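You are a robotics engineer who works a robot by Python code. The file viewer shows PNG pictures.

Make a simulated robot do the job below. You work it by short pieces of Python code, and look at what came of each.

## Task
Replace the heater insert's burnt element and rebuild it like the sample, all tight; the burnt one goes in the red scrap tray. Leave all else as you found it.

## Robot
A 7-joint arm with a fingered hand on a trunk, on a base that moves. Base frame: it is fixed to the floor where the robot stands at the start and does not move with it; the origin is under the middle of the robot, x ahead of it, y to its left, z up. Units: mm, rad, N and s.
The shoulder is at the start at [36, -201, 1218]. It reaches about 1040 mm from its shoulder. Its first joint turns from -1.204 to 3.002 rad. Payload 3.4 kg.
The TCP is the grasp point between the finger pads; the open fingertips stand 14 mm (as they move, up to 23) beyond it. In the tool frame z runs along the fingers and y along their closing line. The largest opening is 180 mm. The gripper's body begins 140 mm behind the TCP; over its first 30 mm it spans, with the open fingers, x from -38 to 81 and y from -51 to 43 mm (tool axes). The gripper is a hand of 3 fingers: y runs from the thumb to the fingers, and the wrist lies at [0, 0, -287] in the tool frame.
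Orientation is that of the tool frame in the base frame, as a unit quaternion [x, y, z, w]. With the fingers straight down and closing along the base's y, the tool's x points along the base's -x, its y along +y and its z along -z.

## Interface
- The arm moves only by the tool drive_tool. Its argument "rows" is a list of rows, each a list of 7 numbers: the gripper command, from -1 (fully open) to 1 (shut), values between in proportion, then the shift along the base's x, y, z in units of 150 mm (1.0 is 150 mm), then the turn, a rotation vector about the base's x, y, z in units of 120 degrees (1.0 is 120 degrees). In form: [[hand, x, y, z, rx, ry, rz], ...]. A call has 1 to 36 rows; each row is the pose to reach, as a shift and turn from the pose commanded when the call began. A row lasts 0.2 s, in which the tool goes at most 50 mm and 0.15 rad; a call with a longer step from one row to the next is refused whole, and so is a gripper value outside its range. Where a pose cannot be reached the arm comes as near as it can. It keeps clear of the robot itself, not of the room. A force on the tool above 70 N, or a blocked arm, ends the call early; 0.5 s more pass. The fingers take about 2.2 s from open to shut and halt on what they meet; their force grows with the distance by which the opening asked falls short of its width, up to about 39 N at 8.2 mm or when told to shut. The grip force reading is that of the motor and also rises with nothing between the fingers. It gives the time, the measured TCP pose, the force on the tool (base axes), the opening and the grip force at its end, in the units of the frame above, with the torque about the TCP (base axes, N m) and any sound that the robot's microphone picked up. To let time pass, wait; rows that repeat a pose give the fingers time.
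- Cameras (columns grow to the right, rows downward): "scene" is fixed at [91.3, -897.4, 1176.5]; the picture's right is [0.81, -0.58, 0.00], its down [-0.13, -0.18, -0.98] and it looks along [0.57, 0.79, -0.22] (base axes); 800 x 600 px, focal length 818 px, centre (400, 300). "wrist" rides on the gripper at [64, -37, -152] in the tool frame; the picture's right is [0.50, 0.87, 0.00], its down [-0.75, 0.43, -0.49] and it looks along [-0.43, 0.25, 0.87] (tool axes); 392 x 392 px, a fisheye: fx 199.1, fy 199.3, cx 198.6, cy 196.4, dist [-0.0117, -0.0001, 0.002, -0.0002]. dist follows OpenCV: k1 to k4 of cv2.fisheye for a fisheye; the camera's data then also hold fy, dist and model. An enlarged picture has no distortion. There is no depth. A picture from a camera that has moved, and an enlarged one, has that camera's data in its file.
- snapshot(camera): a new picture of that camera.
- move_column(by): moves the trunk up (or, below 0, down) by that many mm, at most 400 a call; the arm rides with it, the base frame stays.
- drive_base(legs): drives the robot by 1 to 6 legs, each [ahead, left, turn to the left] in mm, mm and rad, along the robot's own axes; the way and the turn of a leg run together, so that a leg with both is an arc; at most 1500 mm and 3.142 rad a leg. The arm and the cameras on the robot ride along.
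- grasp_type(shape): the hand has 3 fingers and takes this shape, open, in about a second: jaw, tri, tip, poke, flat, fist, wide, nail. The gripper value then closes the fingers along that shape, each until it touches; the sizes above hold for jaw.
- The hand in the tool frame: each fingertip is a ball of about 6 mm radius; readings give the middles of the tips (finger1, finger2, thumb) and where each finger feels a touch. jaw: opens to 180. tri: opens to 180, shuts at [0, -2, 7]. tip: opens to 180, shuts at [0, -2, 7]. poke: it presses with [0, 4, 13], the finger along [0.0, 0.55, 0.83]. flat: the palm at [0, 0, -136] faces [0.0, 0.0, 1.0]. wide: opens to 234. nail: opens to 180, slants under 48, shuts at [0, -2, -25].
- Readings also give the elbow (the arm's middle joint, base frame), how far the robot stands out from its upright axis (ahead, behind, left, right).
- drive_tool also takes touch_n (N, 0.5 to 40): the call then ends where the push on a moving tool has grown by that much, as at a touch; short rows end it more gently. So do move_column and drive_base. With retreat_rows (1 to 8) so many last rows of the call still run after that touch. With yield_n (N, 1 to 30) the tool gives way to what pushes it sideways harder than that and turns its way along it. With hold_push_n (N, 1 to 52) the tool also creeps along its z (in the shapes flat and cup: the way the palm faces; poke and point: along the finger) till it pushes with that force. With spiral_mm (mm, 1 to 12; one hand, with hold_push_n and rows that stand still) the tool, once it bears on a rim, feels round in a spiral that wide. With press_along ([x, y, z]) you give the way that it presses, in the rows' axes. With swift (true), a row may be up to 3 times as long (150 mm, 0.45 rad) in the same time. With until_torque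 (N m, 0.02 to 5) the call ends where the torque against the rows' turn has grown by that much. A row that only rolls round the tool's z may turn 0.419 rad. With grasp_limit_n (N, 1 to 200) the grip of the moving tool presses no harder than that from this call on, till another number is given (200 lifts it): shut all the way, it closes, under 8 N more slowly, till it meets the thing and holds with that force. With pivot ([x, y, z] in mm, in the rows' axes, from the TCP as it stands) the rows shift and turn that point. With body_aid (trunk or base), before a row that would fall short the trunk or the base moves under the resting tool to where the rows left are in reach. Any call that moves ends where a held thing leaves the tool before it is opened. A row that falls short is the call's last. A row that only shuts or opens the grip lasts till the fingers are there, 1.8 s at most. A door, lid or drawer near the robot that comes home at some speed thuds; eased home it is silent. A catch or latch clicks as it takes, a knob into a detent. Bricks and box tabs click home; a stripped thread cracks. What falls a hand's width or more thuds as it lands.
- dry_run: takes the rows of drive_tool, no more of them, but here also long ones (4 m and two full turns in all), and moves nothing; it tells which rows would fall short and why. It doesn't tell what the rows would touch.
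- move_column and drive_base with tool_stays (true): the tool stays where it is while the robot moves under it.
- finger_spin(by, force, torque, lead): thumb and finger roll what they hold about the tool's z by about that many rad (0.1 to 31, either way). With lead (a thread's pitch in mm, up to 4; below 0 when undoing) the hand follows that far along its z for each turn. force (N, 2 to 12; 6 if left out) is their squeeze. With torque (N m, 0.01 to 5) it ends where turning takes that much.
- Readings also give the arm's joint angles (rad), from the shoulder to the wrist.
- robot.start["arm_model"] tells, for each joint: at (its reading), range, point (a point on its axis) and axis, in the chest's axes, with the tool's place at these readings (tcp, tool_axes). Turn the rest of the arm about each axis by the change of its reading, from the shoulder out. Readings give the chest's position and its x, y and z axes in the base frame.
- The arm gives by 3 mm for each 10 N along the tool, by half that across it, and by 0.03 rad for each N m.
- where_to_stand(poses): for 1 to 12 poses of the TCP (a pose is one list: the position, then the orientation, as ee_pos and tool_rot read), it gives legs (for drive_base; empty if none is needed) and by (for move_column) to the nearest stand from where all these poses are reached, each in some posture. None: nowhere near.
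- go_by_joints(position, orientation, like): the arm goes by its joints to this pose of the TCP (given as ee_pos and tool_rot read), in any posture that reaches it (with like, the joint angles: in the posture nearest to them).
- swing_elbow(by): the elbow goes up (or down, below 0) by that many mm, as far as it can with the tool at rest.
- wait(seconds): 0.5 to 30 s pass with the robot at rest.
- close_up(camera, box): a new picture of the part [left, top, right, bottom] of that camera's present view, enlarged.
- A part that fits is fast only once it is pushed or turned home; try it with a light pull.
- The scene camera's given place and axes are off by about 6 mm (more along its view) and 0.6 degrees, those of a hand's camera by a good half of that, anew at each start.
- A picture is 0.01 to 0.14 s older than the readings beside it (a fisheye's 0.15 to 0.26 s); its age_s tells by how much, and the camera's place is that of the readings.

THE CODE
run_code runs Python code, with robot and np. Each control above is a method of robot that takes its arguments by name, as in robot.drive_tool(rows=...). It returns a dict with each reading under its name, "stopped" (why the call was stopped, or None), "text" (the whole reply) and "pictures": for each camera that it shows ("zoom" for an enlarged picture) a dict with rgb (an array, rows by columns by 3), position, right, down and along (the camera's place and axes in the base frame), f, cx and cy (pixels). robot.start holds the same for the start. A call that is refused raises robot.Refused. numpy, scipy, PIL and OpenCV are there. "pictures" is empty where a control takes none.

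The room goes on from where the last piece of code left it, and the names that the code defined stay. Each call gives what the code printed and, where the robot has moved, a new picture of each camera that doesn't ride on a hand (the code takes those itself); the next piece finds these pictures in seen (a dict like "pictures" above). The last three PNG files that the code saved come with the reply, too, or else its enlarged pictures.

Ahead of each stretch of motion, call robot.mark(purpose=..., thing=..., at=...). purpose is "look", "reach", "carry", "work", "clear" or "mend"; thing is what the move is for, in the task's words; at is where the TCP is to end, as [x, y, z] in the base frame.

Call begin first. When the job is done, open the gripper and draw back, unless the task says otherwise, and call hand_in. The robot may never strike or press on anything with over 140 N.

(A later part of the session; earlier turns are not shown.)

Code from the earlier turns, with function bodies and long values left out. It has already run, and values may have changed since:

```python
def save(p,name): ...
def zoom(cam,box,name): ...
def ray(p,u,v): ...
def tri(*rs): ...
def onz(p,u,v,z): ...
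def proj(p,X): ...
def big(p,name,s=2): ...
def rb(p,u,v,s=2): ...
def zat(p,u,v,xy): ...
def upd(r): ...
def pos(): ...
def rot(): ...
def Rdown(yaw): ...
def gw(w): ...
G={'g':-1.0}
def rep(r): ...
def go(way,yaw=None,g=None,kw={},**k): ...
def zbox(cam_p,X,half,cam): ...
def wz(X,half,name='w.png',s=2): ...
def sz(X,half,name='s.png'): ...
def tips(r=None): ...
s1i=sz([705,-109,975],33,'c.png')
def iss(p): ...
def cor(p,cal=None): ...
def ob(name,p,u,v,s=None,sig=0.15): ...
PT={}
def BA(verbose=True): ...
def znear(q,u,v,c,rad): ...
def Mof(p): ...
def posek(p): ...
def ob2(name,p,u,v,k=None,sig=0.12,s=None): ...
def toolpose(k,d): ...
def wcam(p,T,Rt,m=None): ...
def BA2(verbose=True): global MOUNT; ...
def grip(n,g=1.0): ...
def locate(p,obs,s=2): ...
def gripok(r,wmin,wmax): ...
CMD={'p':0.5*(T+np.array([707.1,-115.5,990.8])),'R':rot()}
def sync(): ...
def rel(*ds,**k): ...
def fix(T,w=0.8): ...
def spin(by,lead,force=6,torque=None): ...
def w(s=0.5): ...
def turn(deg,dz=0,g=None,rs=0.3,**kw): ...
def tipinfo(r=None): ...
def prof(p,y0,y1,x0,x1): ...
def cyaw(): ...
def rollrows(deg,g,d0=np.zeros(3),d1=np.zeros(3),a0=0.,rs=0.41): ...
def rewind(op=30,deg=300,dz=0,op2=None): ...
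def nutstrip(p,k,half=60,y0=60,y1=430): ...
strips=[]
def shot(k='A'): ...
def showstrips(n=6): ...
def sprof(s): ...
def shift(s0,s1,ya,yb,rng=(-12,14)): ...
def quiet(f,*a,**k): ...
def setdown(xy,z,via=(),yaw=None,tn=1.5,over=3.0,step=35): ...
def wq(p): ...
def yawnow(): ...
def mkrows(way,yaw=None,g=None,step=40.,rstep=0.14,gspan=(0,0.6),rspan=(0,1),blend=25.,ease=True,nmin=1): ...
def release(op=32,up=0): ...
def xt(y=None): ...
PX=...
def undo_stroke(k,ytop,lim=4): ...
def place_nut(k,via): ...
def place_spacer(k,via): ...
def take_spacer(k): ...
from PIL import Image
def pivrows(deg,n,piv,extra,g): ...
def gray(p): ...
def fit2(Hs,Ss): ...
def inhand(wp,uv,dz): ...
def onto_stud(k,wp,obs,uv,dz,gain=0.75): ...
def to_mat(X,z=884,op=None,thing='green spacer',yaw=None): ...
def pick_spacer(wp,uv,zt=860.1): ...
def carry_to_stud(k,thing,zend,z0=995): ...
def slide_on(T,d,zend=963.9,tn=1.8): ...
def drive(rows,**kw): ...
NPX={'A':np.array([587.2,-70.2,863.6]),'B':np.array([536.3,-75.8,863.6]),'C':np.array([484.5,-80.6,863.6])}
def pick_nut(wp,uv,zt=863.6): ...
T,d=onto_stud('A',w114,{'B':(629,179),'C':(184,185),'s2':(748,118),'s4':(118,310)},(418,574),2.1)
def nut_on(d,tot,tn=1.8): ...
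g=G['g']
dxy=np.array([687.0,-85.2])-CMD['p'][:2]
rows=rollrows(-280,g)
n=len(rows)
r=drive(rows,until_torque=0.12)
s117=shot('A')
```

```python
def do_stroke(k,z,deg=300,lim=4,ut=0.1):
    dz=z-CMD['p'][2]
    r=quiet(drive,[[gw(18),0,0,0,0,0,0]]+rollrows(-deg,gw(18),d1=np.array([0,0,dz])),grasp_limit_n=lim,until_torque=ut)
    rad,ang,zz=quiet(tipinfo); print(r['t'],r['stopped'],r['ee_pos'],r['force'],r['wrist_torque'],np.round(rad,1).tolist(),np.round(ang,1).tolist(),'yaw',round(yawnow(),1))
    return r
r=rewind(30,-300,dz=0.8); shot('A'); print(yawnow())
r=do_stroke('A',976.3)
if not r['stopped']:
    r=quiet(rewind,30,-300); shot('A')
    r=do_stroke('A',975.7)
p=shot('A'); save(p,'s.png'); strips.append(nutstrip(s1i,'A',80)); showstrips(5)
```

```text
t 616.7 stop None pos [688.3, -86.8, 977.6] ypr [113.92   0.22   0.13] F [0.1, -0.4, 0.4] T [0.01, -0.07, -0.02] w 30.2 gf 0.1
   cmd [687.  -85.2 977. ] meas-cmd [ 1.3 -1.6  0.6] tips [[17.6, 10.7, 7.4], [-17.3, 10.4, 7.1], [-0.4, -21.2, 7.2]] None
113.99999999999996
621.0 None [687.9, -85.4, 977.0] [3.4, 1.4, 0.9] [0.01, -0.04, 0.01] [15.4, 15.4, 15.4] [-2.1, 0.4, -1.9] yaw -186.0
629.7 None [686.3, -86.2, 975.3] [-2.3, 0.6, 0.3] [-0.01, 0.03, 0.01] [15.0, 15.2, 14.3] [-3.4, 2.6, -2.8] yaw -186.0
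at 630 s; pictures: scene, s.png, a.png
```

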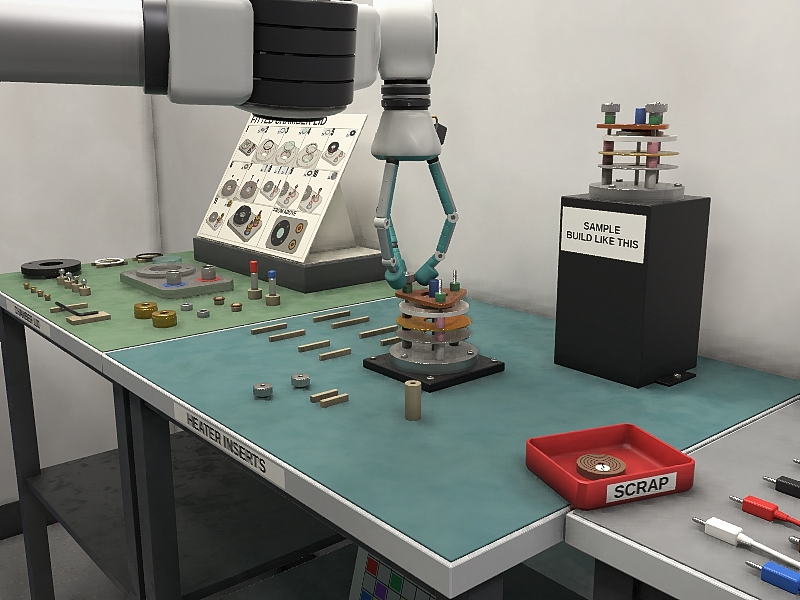

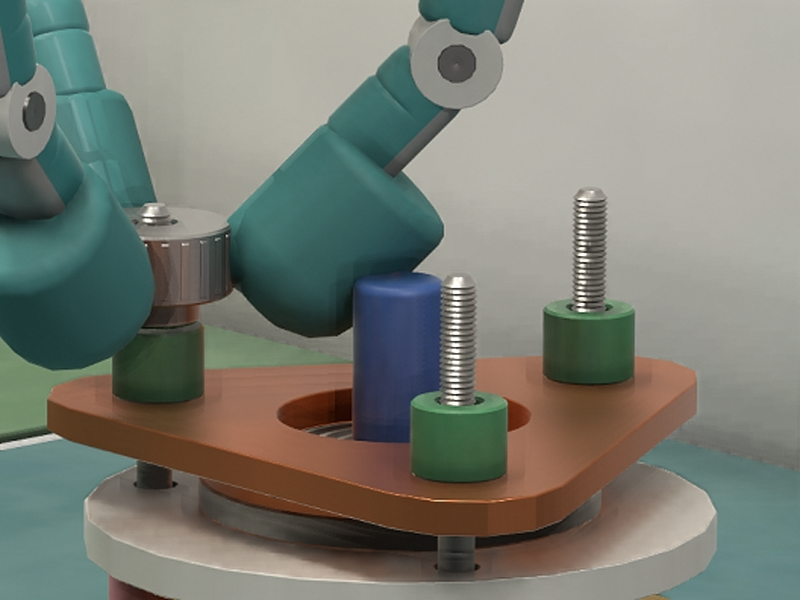

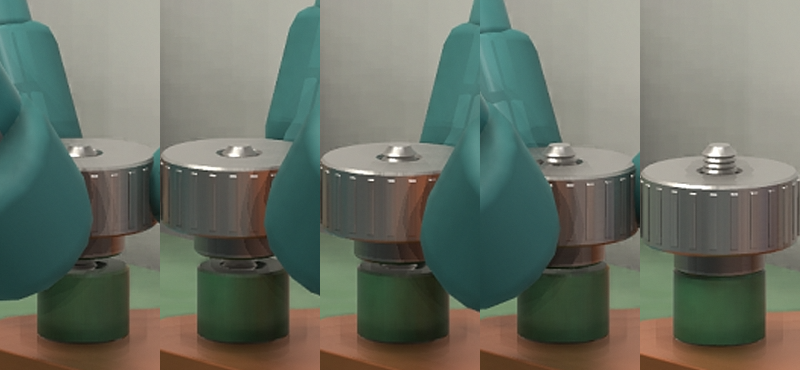

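```python
def vshift(p0,p1,x0,x1,ya,yb,rng=(-16,16),ch=None):
    def pr(p):
        a=p['rgb'].astype(float)[:,x0:x1].mean(1)
        return np.gradient(a,axis=0)
    a=pr(p0); b=pr(p1); y=np.arange(ya,yb); best=[]
    for d in np.arange(rng[0],rng[1],0.05):
        bb=np.stack([np.interp(y-d,np.arange(len(b)),b[:,c]) for c in range(3)],1).ravel(); aa=a[ya:yb].ravel()
        best.append((aa@bb/np.linalg.norm(aa)/np.linalg.norm(bb),d))
    c,d=max(best); return round(c,2),round(d,2)
p=shot('A')
print('nutA top/bottom',vshift(s1i,p,175,205,205,260),vshift(s1i,p,200,225,290,322))
print('plate left',vshift(s1i,p,60,100,425,460),'plate front',vshift(s1i,p,440,480,490,545),'plate right',vshift(s1i,p,620,670,395,470))
print('white ring',vshift(s1i,p,300,400,540,600),vshift(s1i,p,640,700,500,590))
print('element edge',vshift(s1i,p,220,280,480,560))
print('stud tops',vshift(s1i,p,148,160,195,215),vshift(s1i,p,585,597,180,198),vshift(s1i,p,453,465,268,288))
a=np.vstack([s1i['rgb'][330:600],p['rgb'][330:600]]); Image.fromarray(a).resize((1600,1080),Image.LANCZOS).save('a.png')
```

```text
nutA top/bottom (np.float64(0.94), np.float64(9.2)) (np.float64(0.9), np.float64(9.15))
plate left (np.float64(0.95), np.float64(3.55)) plate front (np.float64(0.96), np.float64(1.4)) plate right (np.float64(0.85), np.float64(0.65))
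white ring (np.float64(0.97), np.float64(2.45)) (np.float64(0.97), np.float64(1.7))
element edge (np.float64(0.95), np.float64(1.6))
stud tops (np.float64(0.85), np.float64(-0.1)) (np.float64(0.97), np.float64(0.0)) (np.float64(0.99), np.float64(0.0))
at 630 s; pictures: a.png
```

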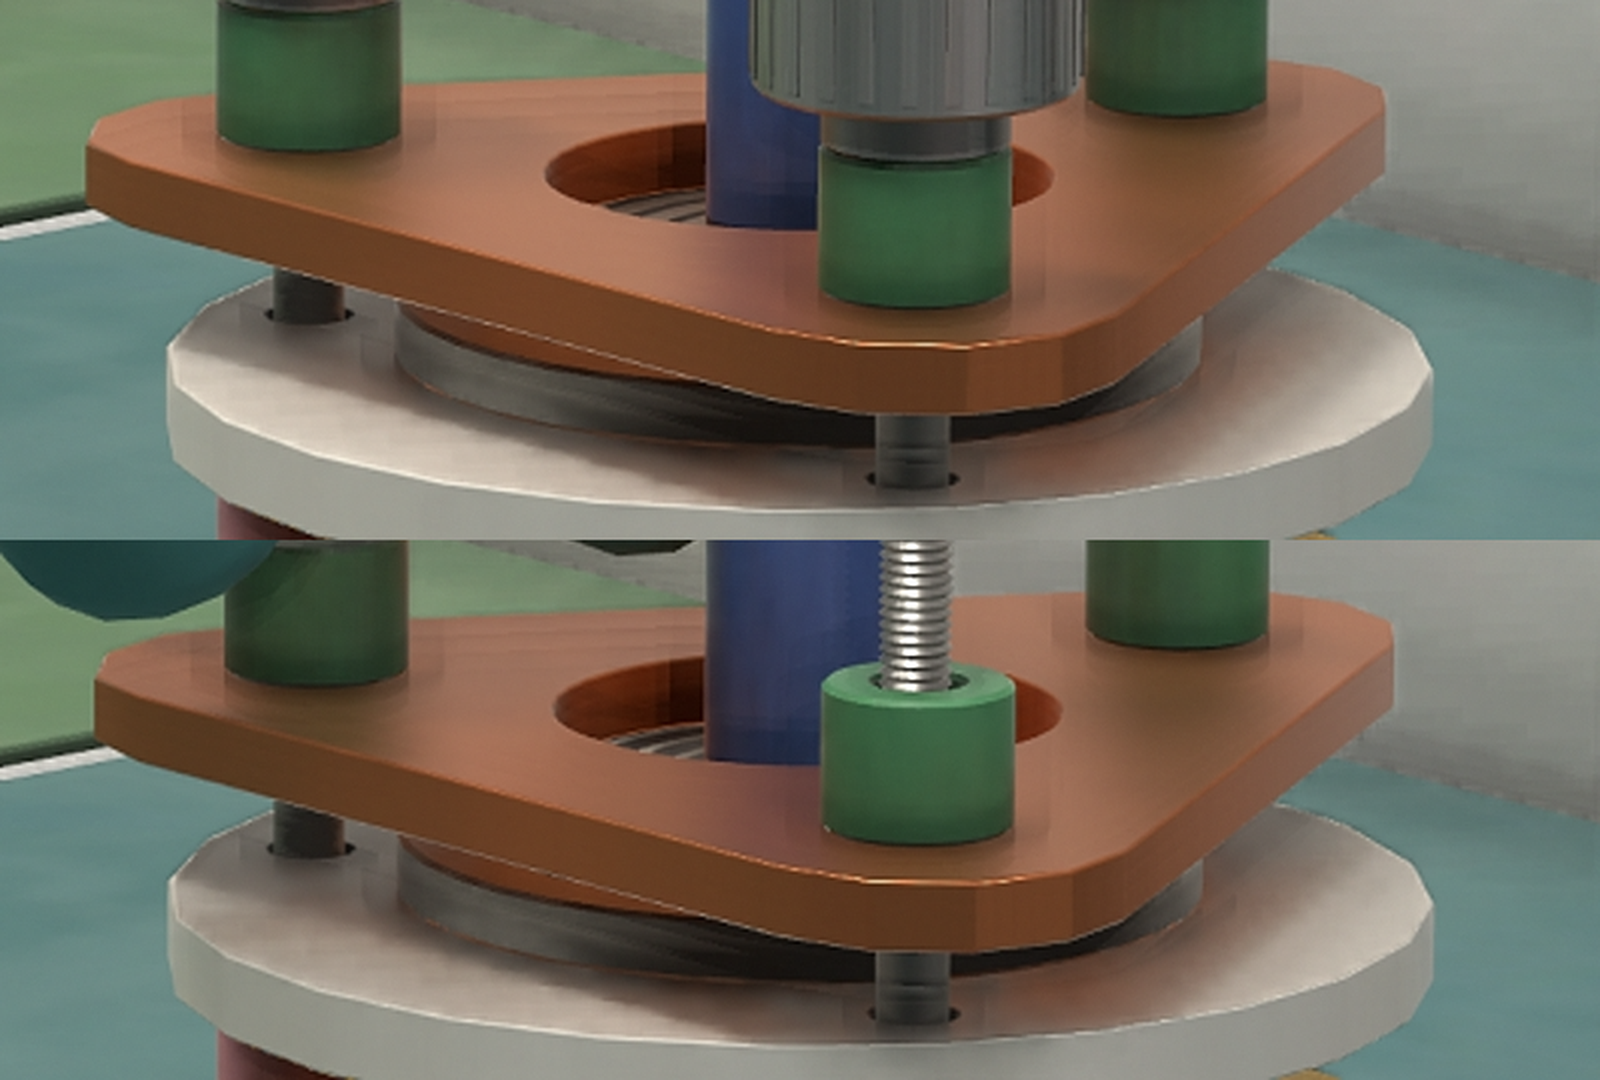

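```python
r=quiet(rewind,30,-300); shot('A')
r=do_stroke('A',975.1)
p=shot('A'); save(p,'s.png')
print('nutA',vshift(s1i,p,175,205,205,260),vshift(s1i,p,200,225,290,322),'plate',vshift(s1i,p,60,100,425,460))
print(r["joints allow a turn about the tool's z of"], NPX)
```

```text
638.1 None [686.0, -86.6, 976.2] [-0.2, 0.0, 1.0] [0.01, -0.01, -0.02] [15.0, 14.6, 16.2] [0.8, 2.2, -0.4] yaw -186.0
nutA (np.float64(0.85), np.float64(4.7)) (np.float64(0.92), np.float64(4.75)) plate (np.float64(0.95), np.float64(3.55))
[0.349, -5.585] {'A': array([587.2, -70.2, 863.6]), 'B': array([536.3, -75.8, 863.6]), 'C': array([484.5, -80.6, 863.6])}
at 638 s; pictures: scene, s.png
```

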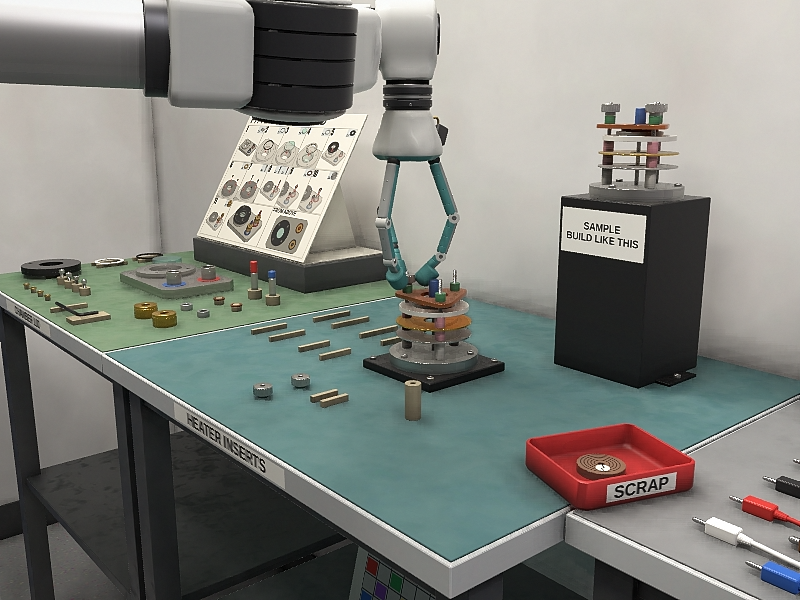

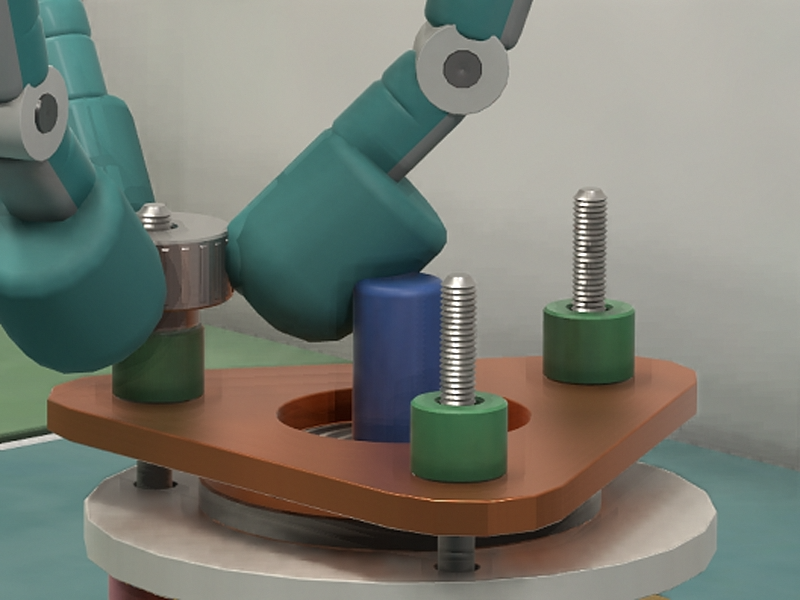

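```python
robot.mark(purpose='clear',thing='thumb nut on the near left stud',at=[687,-85,1010])
r=quiet(drive,[[gw(32),0,0,0,0,0,0]])
r=to_mat(NPX['B'],z=888,op=32,thing='thumb nut',yaw=-26)
w118=wz(NPX['B'],30,'w.png')
```

```text
t 644.2 stop None pos [535.7, -77.9, 888.5] ypr [-26.24   0.64   0.2 ] F [0.0, -0.4, -0.4] T [-0.03, -0.02, -0.01] w 32.1 gf 0.0
   cmd [536.3 -75.8 888. ] meas-cmd [-0.6 -2.1  0.5] tips [[20.1, 10.8, 7.9], [-19.1, 11.0, 6.6], [0.2, -22.3, 7.1]] None
at 644 s; pictures: scene, w.png
```

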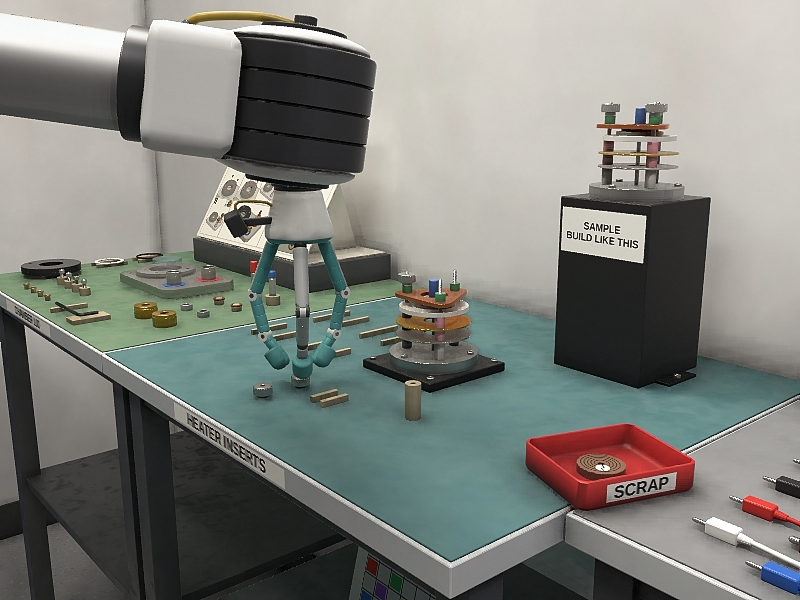

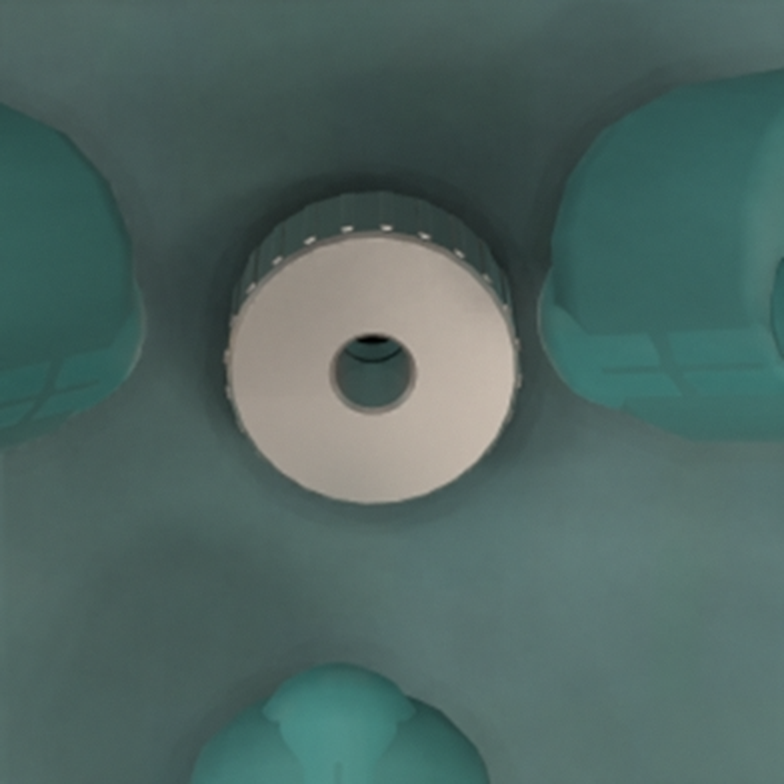

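```python
ok=pick_nut(w118,(373,372)); print(ok)
w119=wz(NPX['B'],30,'w.png')
```

```text
nut [535.03 -75.22 863.6 ] d [ -0.67   2.68 -24.9 ]
t 645.9 stop None pos [536.6, -74.1, 865.9] ypr [-26.24   0.5    0.12] F [0.4, -0.1, 0.2] T [-0.01, 0.0, -0.02] w 32.1 gf 0.0
   cmd [535.33 -74.17 865.6 ] meas-cmd [1.27 0.07 0.3 ] tips [[20.1, 10.8, 7.9], [-19.1, 11.0, 6.6], [0.2, -22.3, 7.1]] None
t 647.0 stop None pos [536.6, -73.9, 865.8] ypr [-26.24   0.5    0.12] F [0.1, 0.0, 0.4] T [-0.03, 0.02, -0.02] w 21.2 gf 4.3
   cmd [535.33 -74.17 865.6 ] meas-cmd [1.27 0.27 0.2 ] tips [[12.6, 7.1, 7.2], [-13.6, 7.6, 6.1], [-0.2, -15.3, 5.7]] [[7.8, 4.7, 7.2], [-8.5, 6.7, 7.1], [-0.2, -9.8, 7.5]]
   r [14.46 15.58 15.3 ] ang [-0.6   0.8  -0.75] z [7.2 6.1 5.7]
True
at 647 s; pictures: scene, w.png
```

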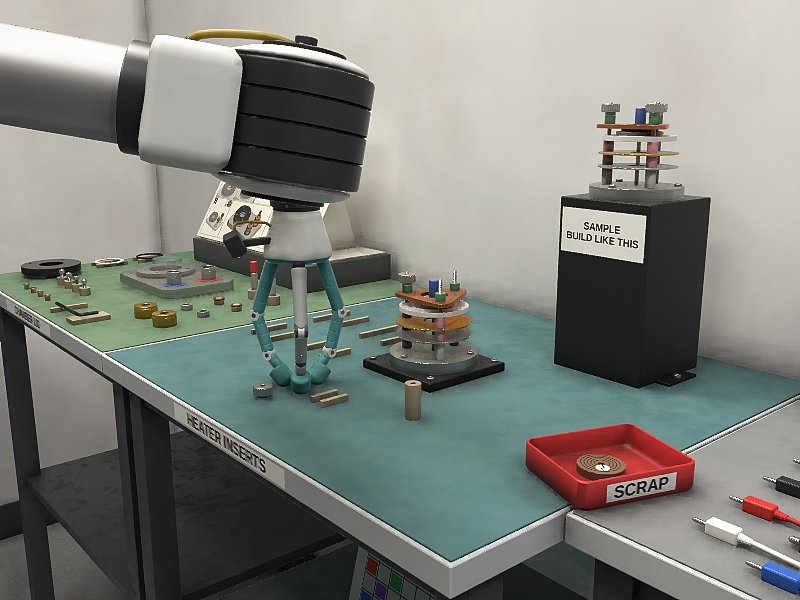

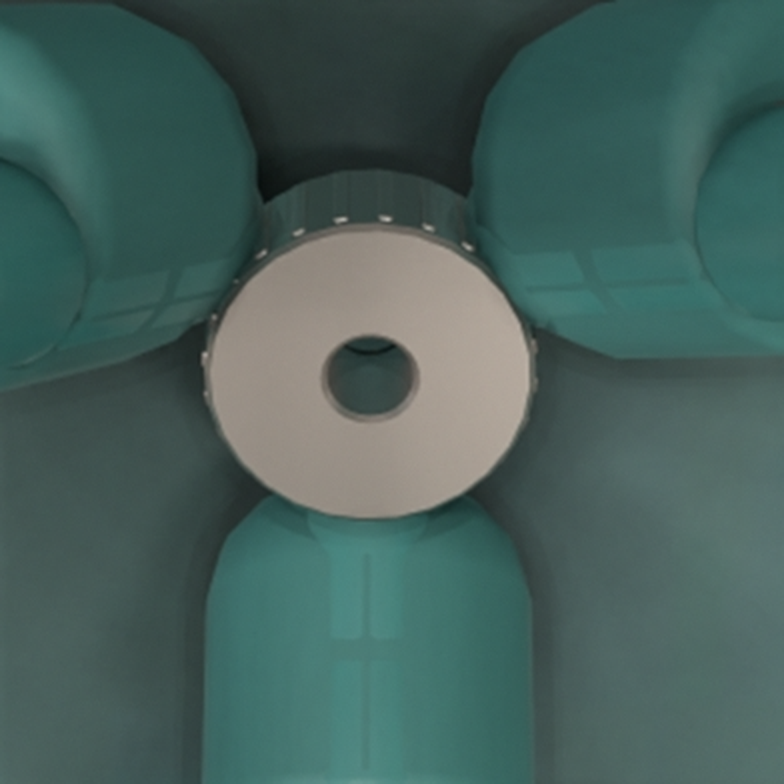

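```python
def carry_nut(k,thing,yaw=94,z0=995):
    robot.mark(purpose='carry',thing=thing,at=[PT[k][0],PT[k][1],978])
    p=CMD['p'].copy(); P=PT[k]-[0.4,0.4,0]; mid=0.5*(p+P)
    r=rel([0,0,16],step=6); rad,ang,zz=tipinfo()
    t=r.get('touch')
    if r['stopped'] or t is None or sum(x is not None for x in t)<3: print('grip?'); return False
    r=go([[p[0]+8,p[1]-3,940],[mid[0]-10,mid[1],1012],[P[0],P[1],1015],[P[0],P[1],z0]],yaw,step=36,blend=18); tipinfo()
    return not r['stopped']
ok=carry_nut('B','thumb nut, onto the near right stud')
if ok:
    w120=wz(PT['B']+[8,10,-10],62,'w.png'); s120=sz(PT['B']+[0,0,3],33,'s.png')
```

```text
t 648.5 stop None pos [534.4, -75.5, 882.5] ypr [-26.24   0.5    0.12] F [0.0, 0.0, -0.1] T [-0.02, 0.01, -0.01] w 21.2 gf 3.6
   cmd [535.33 -74.17 881.6 ] meas-cmd [-0.93 -1.33  0.9 ] tips [[12.6, 7.1, 7.2], [-13.6, 7.6, 6.1], [-0.3, -15.3, 7.0]] [[8.2, 4.2, 6.9], [-9.4, 6.5, 6.7], [-0.1, -10.7, 7.3]]
   r [14.46 15.58 15.3 ] ang [-0.6   0.8  -1.12] z [7.2 6.1 7. ]
t 652.7 stop None pos [691.4, -150.2, 995.6] ypr [93.81  0.17 -0.16] F [0.2, 1.0, -1.0] T [0.0, 0.01, 0.01] w 21.2 gf 4.0
   cmd [ 691.68 -147.79  995.  ] meas-cmd [-0.28 -2.41  0.6 ] tips [[12.6, 7.1, 7.2], [-13.6, 7.6, 6.1], [-0.3, -15.3, 7.0]] [[8.5, 4.9, 6.7], [-9.5, 6.6, 7.4], [0.1, -11.6, 7.2]]
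   r [14.46 15.58 15.3 ] ang [-0.6   0.8  -1.12] z [7.2 6.1 7. ]
at 653 s; pictures: scene, w.png, s.png
```

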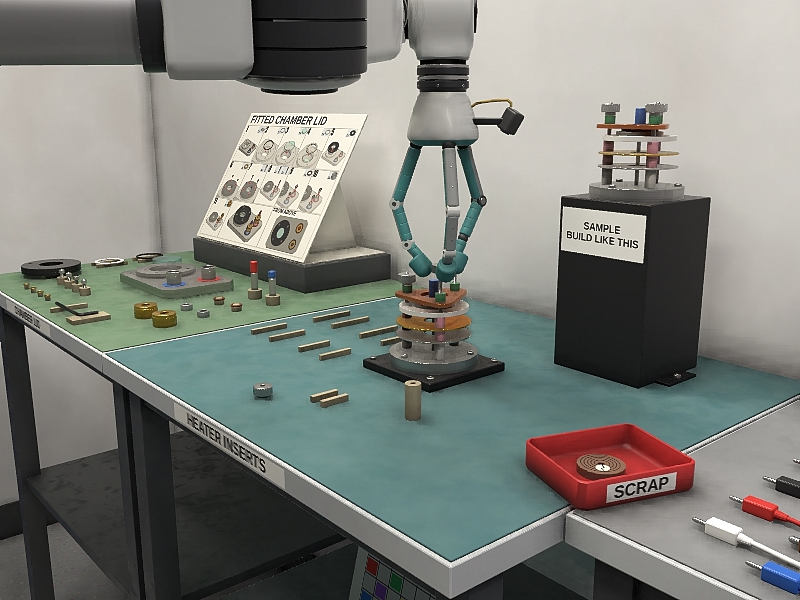

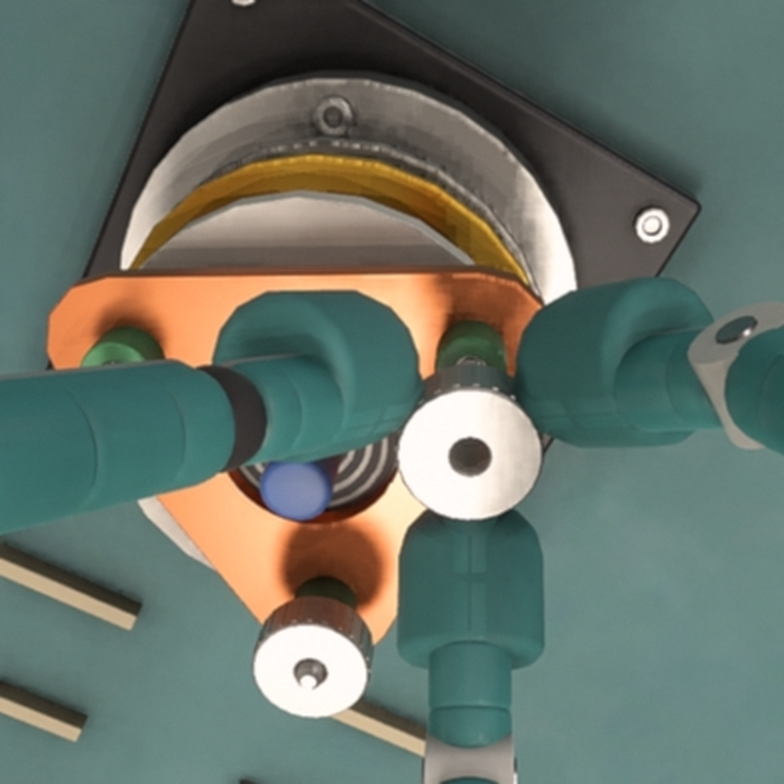

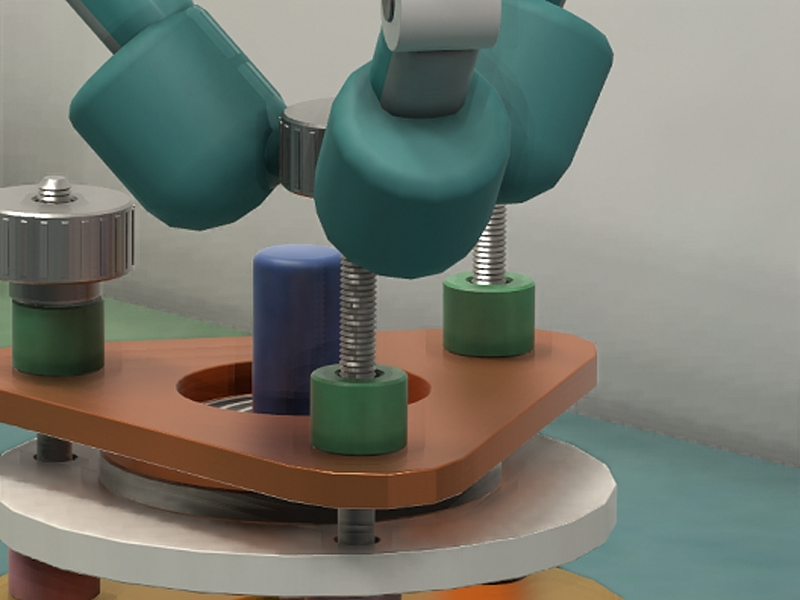

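```python
T,d=onto_stud('B',w120,{'A':(308,681),'s2':(652,225)},(470,456),2.2,gain=1)
print({k:np.round(2*np.array(proj(wq(w120),PT[k]))) for k in PT})
w121=wz(PT['B']+[8,0,-30],85,'w.png')
```

```text
true tcp [ 692.85 -148.71  995.54] d [ 1.45  1.49 -0.06  0.03 -0.01 -0.03] cost 2.8
part [ 691.8  -147.87  993.34] needs [0.28 0.48]
{'f2_1': array([ 13., 917.]), 'f2_0': array([ 758., 2862.]), 'th_0': array([1855., 2944.]), 'A': array([297., 683.]), 'B': array([456., 414.]), 'C': array([ 77., 418.]), 'el': array([ 752., 1063.]), 'hold': array([1074.,  203.]), 'pin': array([283., 494.]), 'r1f': array([292., 694.]), 'r1n': array([429., 753.]), 'r2f': array([231., 798.]), 'r2n': array([362., 851.]), 'r3f': array([142., 921.]), 'r3n': array([292., 974.]), 'r4f': array([  95., 1001.]), 'r4n': array([ 240., 1050.]), 's1': array([435., 561.]), 's2': array([643., 227.]), 's3': array([231., -13.]), 'pa': array([299., 849.]), 'pb': array([382., 724.]), 'pc': array([186., 725.]), 's4': array([ 70., 387.])}
at 653 s; pictures: w.png
```

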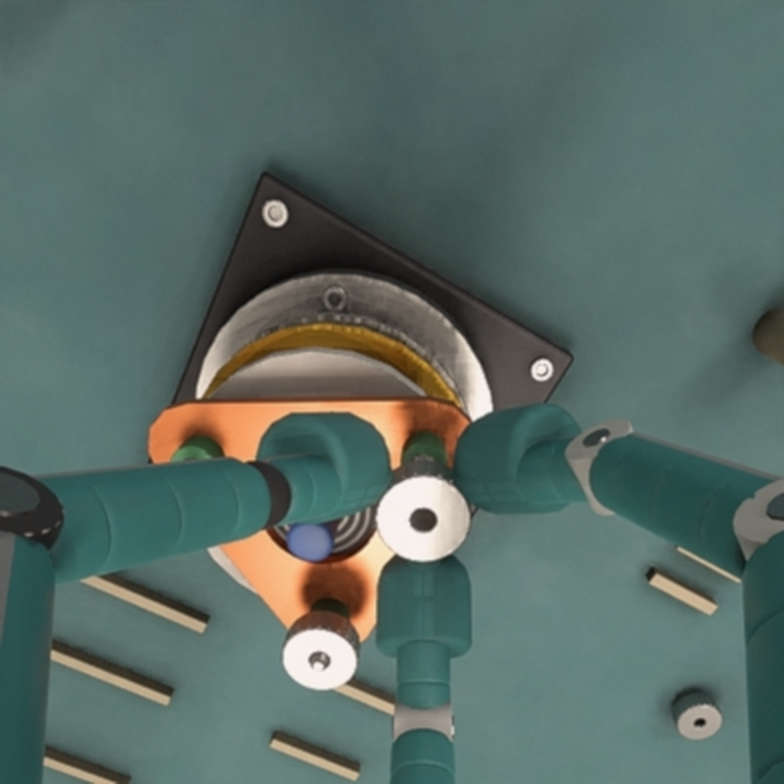

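```python
g=G['g']
r=drive([[g,0,0.3/150,-z/150,0,0,0] for z in [1,2.5,4,5.5,7,9,11,13,15,16.6,17.8]],touch_n=2.5); tipinfo()
w122=wz(PT['B']+[0,0,0],36,'w.png'); s122=sz([705,-109,975],33,'s.png')
```

```text
t 655.4 stop None pos [691.6, -147.9, 978.2] ypr [93.81  0.17 -0.16] F [-0.5, 0.8, -0.1] T [-0.05, 0.0, 0.0] w 21.0 gf 3.6
   cmd [ 691.68 -147.49  977.2 ] meas-cmd [-0.08 -0.41  1.  ] tips [[12.6, 7.1, 7.2], [-13.6, 7.6, 6.1], [-0.3, -15.3, 7.0]] [[8.8, 5.0, 6.7], [-9.3, 6.0, 6.7], [0.2, -10.6, 6.1]]
   r [14.46 15.58 15.3 ] ang [-0.6   0.8  -1.12] z [7.2 6.1 7. ]
at 655 s; pictures: scene, w.png, s.png
```

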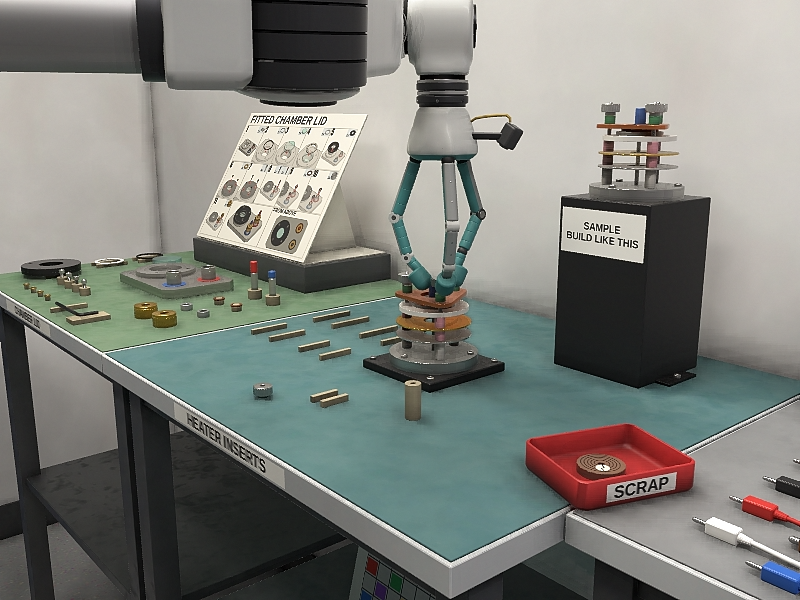

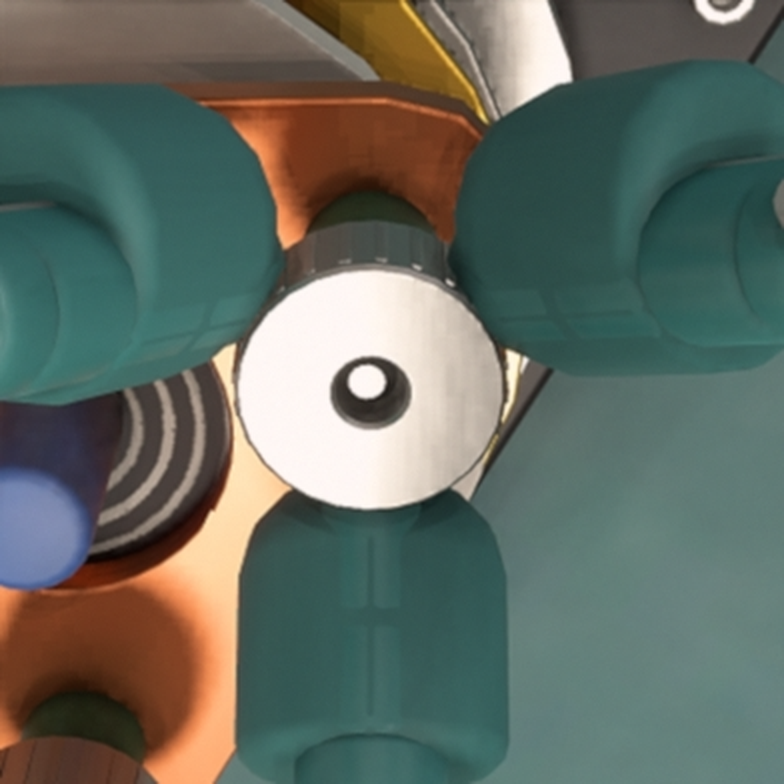

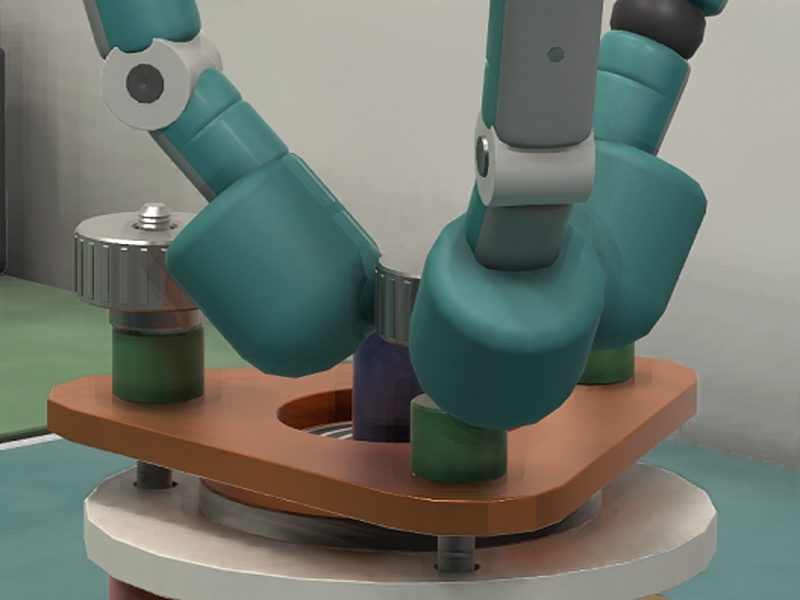

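```python
robot.mark(purpose='work',thing='thumb nut on the near right stud, run it down',at=[692,-147,975])
def start_thread(k,down,deg=280):
    g=G['g']; dxy=(PT[k][:2]+[-0.1,0.2])-CMD['p'][:2]
    rows=rollrows(-deg,g); n=len(rows)
    for i,q in enumerate(rows):
        s=min(1,(i+1)/4); q[1]=dxy[0]*s/150; q[2]=dxy[1]*s/150; q[3]=-(down+0.5*s+0.6*(i+1)/n)/150
    if down>0.3: rows=[[g,0,0,-down*0.6/150,0,0,0],[g,0,0,-down/150,0,0,0]]+rows
    r=drive(rows,until_torque=0.12); tipinfo(); return r
r=start_thread('B',2.1)
p=shot('B'); save(p,'s.png')
print('nutB',vshift(s1i,p,485,515,280,335,rng=(0,45)))
```

```text
t 659.0 stop None pos [692.9, -147.2, 976.0] ypr [173.81   0.11  -0.12] F [2.2, -1.5, 1.7] T [-0.01, 0.0, 0.01] w 19.2 gf 4.7
   cmd [ 691.98 -147.19  974.  ] meas-cmd [ 0.92 -0.01  2.  ] tips [[12.0, 6.0, 7.4], [-14.2, 7.3, 7.6], [-0.3, -15.3, 7.0]] [[8.0, 4.9, 6.6], [-10.9, 5.6, 7.0], [-0.8, -11.5, 6.8]]
   r [13.42 15.97 15.3 ] ang [-3.43  2.79 -1.12] z [7.4 7.6 7. ]
nutB (np.float64(0.86), np.float64(19.55))
at 659 s; pictures: scene, s.png
```

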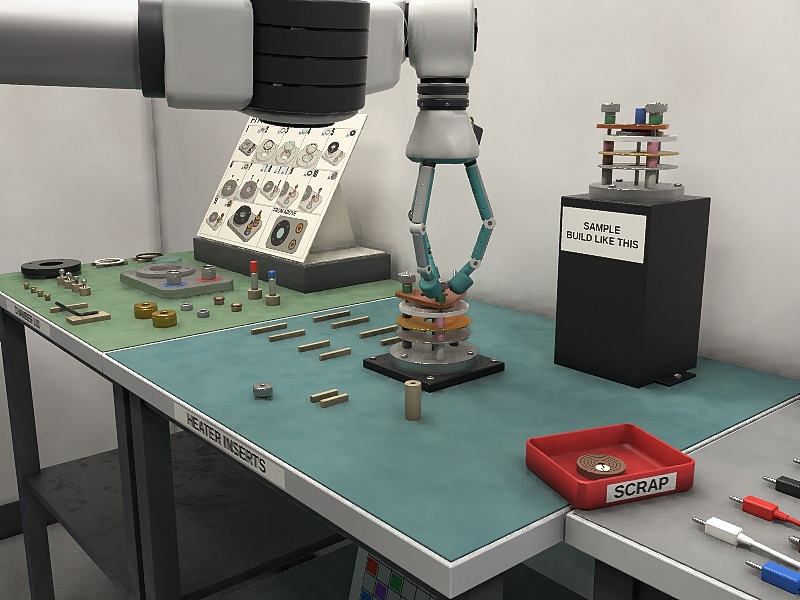

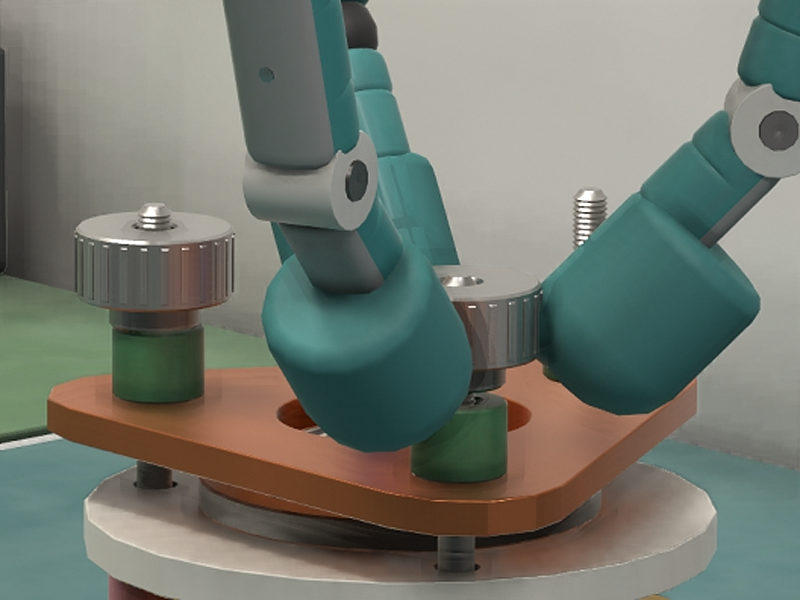

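```python
def nuth(k,p=None):
    p=p or shot(k)
    box={'A':(175,205,205,260),'B':(485,515,280,335),'C':(615,645,190,245)}[k]
    c,d=vshift(s1i,p,*box,rng=(-8,30)); return float(c),round(float(d)/PX[k],2)
h=2.65
for i in range(3):
    z=974.4+h
    r=quiet(rewind,30,-300,dz=z-CMD['p'][2])
    r=do_stroke('B',z-0.65)
    c,h1=nuth('B'); print('h',c,h1)
    if r['stopped'] or not (0.4<h-h1<0.9): break
    h=h1
p=shot('B'); save(p,'s.png')
```

```text
667.6 None [692.0, -149.1, 977.4] [0.1, -1.2, 0.6] [-0.03, -0.01, 0.0] [14.3, 15.2, 15.9] [3.0, -1.3, -0.7] yaw -186.0
h 0.91 1.97
676.2 None [692.2, -148.2, 977.7] [0.3, 0.7, 0.1] [-0.01, 0.0, 0.01] [11.9, 14.8, 15.5] [-4.7, 0.5, -1.1] yaw -186.0
h 0.83 1.27
684.8 None [691.2, -147.3, 975.4] [0.4, -1.7, 1.1] [0.01, -0.02, 0.01] [15.0, 14.6, 14.4] [-0.5, -2.7, -1.2] yaw -186.0
h 0.91 0.62
at 685 s; pictures: scene, s.png
```

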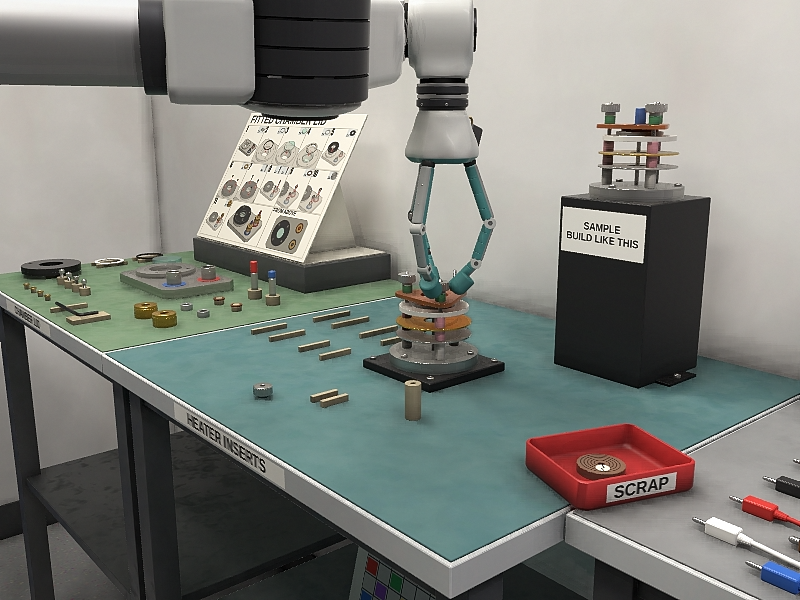

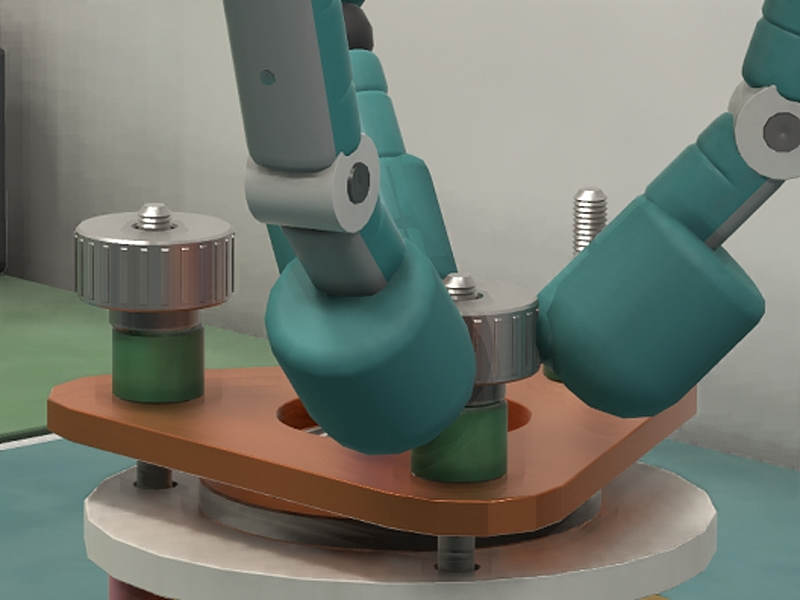

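```python
robot.mark(purpose='clear',thing='thumb nut on the near right stud',at=[692,-147,1010])
r=quiet(drive,[[gw(32),0,0,0,0,0,0]])
r=to_mat(NPX['C']+[-0.8,0.8,0],z=888,op=32,thing='thumb nut',yaw=-26)
w123=wz(NPX['C'],30,'w.png')
```

```text
t 690.8 stop None pos [483.5, -80.1, 890.3] ypr [-26.13   0.58  -0.02] F [-0.6, 0.4, -0.3] T [0.04, 0.01, -0.01] w 33.0 gf 0.1
   cmd [483.7 -79.8 888. ] meas-cmd [-0.2 -0.3  2.3] tips [[19.2, 10.5, 6.8], [-19.1, 10.6, 6.6], [-0.3, -22.0, 7.1]] None
at 691 s; pictures: scene, w.png
```

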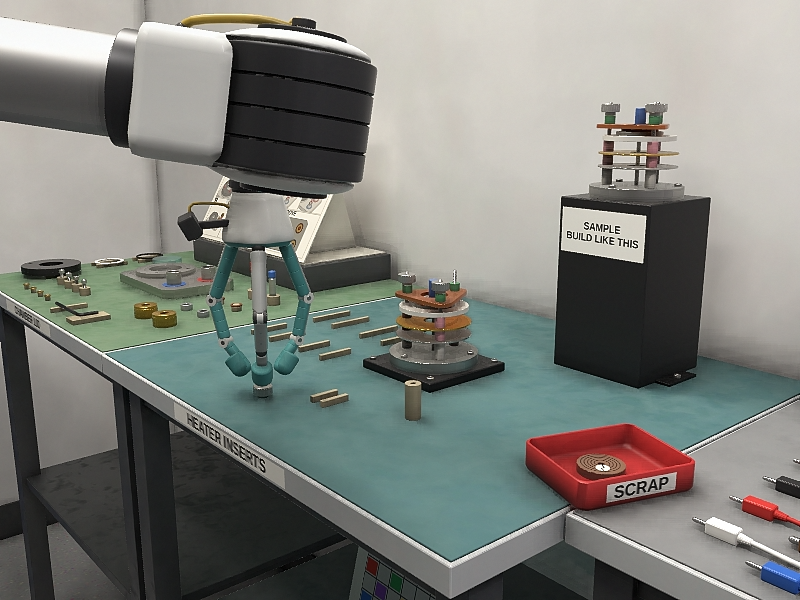

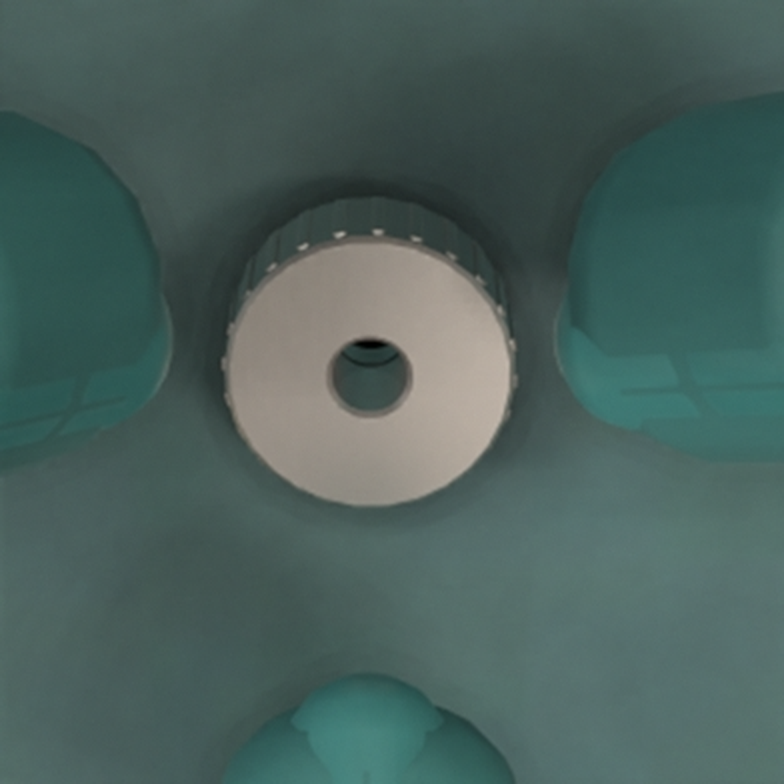

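```python
ok=pick_nut(w123,(369,376)); print(ok)
if ok:
    w124=wz(NPX['C'],30,'a.png')
    ok=carry_nut('C','thumb nut, onto the far stud')
    if ok:
        w125=wz(PT['C']+[-15,-5,-10],66,'w.png'); s125=sz([705,-109,975],33,'s.png')
```

```text
nut [482.97 -79.83 863.6 ] d [ -0.53   0.27 -26.7 ]
t 693.3 stop None pos [483.7, -79.7, 865.8] ypr [-26.13   0.58  -0.02] F [-0.2, 0.6, -0.2] T [0.04, 0.0, -0.01] w 33.0 gf 0.0
   cmd [483.07 -79.68 865.6 ] meas-cmd [ 0.63 -0.02  0.2 ] tips [[19.2, 10.5, 6.8], [-19.1, 10.6, 6.6], [-0.3, -22.0, 7.1]] None
t 694.5 stop None pos [483.7, -80.0, 865.6] ypr [-26.13   0.58  -0.02] F [-0.4, -0.5, 0.0] T [-0.01, 0.01, -0.01] w 21.8 gf 3.8
   cmd [483.07 -79.68 865.6 ] meas-cmd [ 0.63 -0.32  0.  ] tips [[13.8, 6.8, 7.1], [-13.5, 6.3, 7.5], [0.3, -14.8, 5.9]] [[9.0, 6.5, 6.4], [-9.2, 4.4, 6.6], [-1.1, -11.6, 6.3]]
   r [15.38 14.9  14.8 ] ang [-3.77  4.98  1.16] z [7.1 7.5 5.9]
True
t 695.7 stop None pos [482.0, -80.9, 883.6] ypr [-26.13   0.58  -0.02] F [-0.2, 0.5, -0.2] T [-0.02, 0.04, 0.01] w 21.7 gf 3.6
   cmd [483.07 -79.68 881.6 ] meas-cmd [-1.07 -1.22  2.  ] tips [[13.8, 6.8, 7.1], [-13.5, 6.3, 7.5], [0.2, -16.1, 5.7]] [[8.8, 6.2, 6.6], [-9.8, 5.1, 6.2], [-0.8, -11.5, 6.1]]
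   r [15.38 14.9  16.1 ] ang [-3.77  4.98  0.71] z [7.1 7.5 5.7]
t 700.1 stop None pos [743.1, -111.5, 995.9] ypr [93.73  0.41 -0.07] F [0.1, -1.1, -1.0] T [-0.02, -0.02, 0.02] w 21.4 gf 3.9
   cmd [ 742.87 -112.57  995.  ] meas-cmd [0.23 1.07 0.9 ] tips [[11.9, 6.4, 6.3], [-13.5, 6.3, 7.5], [0.2, -16.1, 5.7]] [[9.9, 5.8, 6.6], [-8.6, 4.0, 7.0], [-1.3, -11.0, 6.4]]
   r [13.51 14.9  16.1 ] ang [-1.73  4.98  0.71] z [6.3 7.5 5.7]
at 700 s; pictures: scene, a.png, w.png, s.png
```

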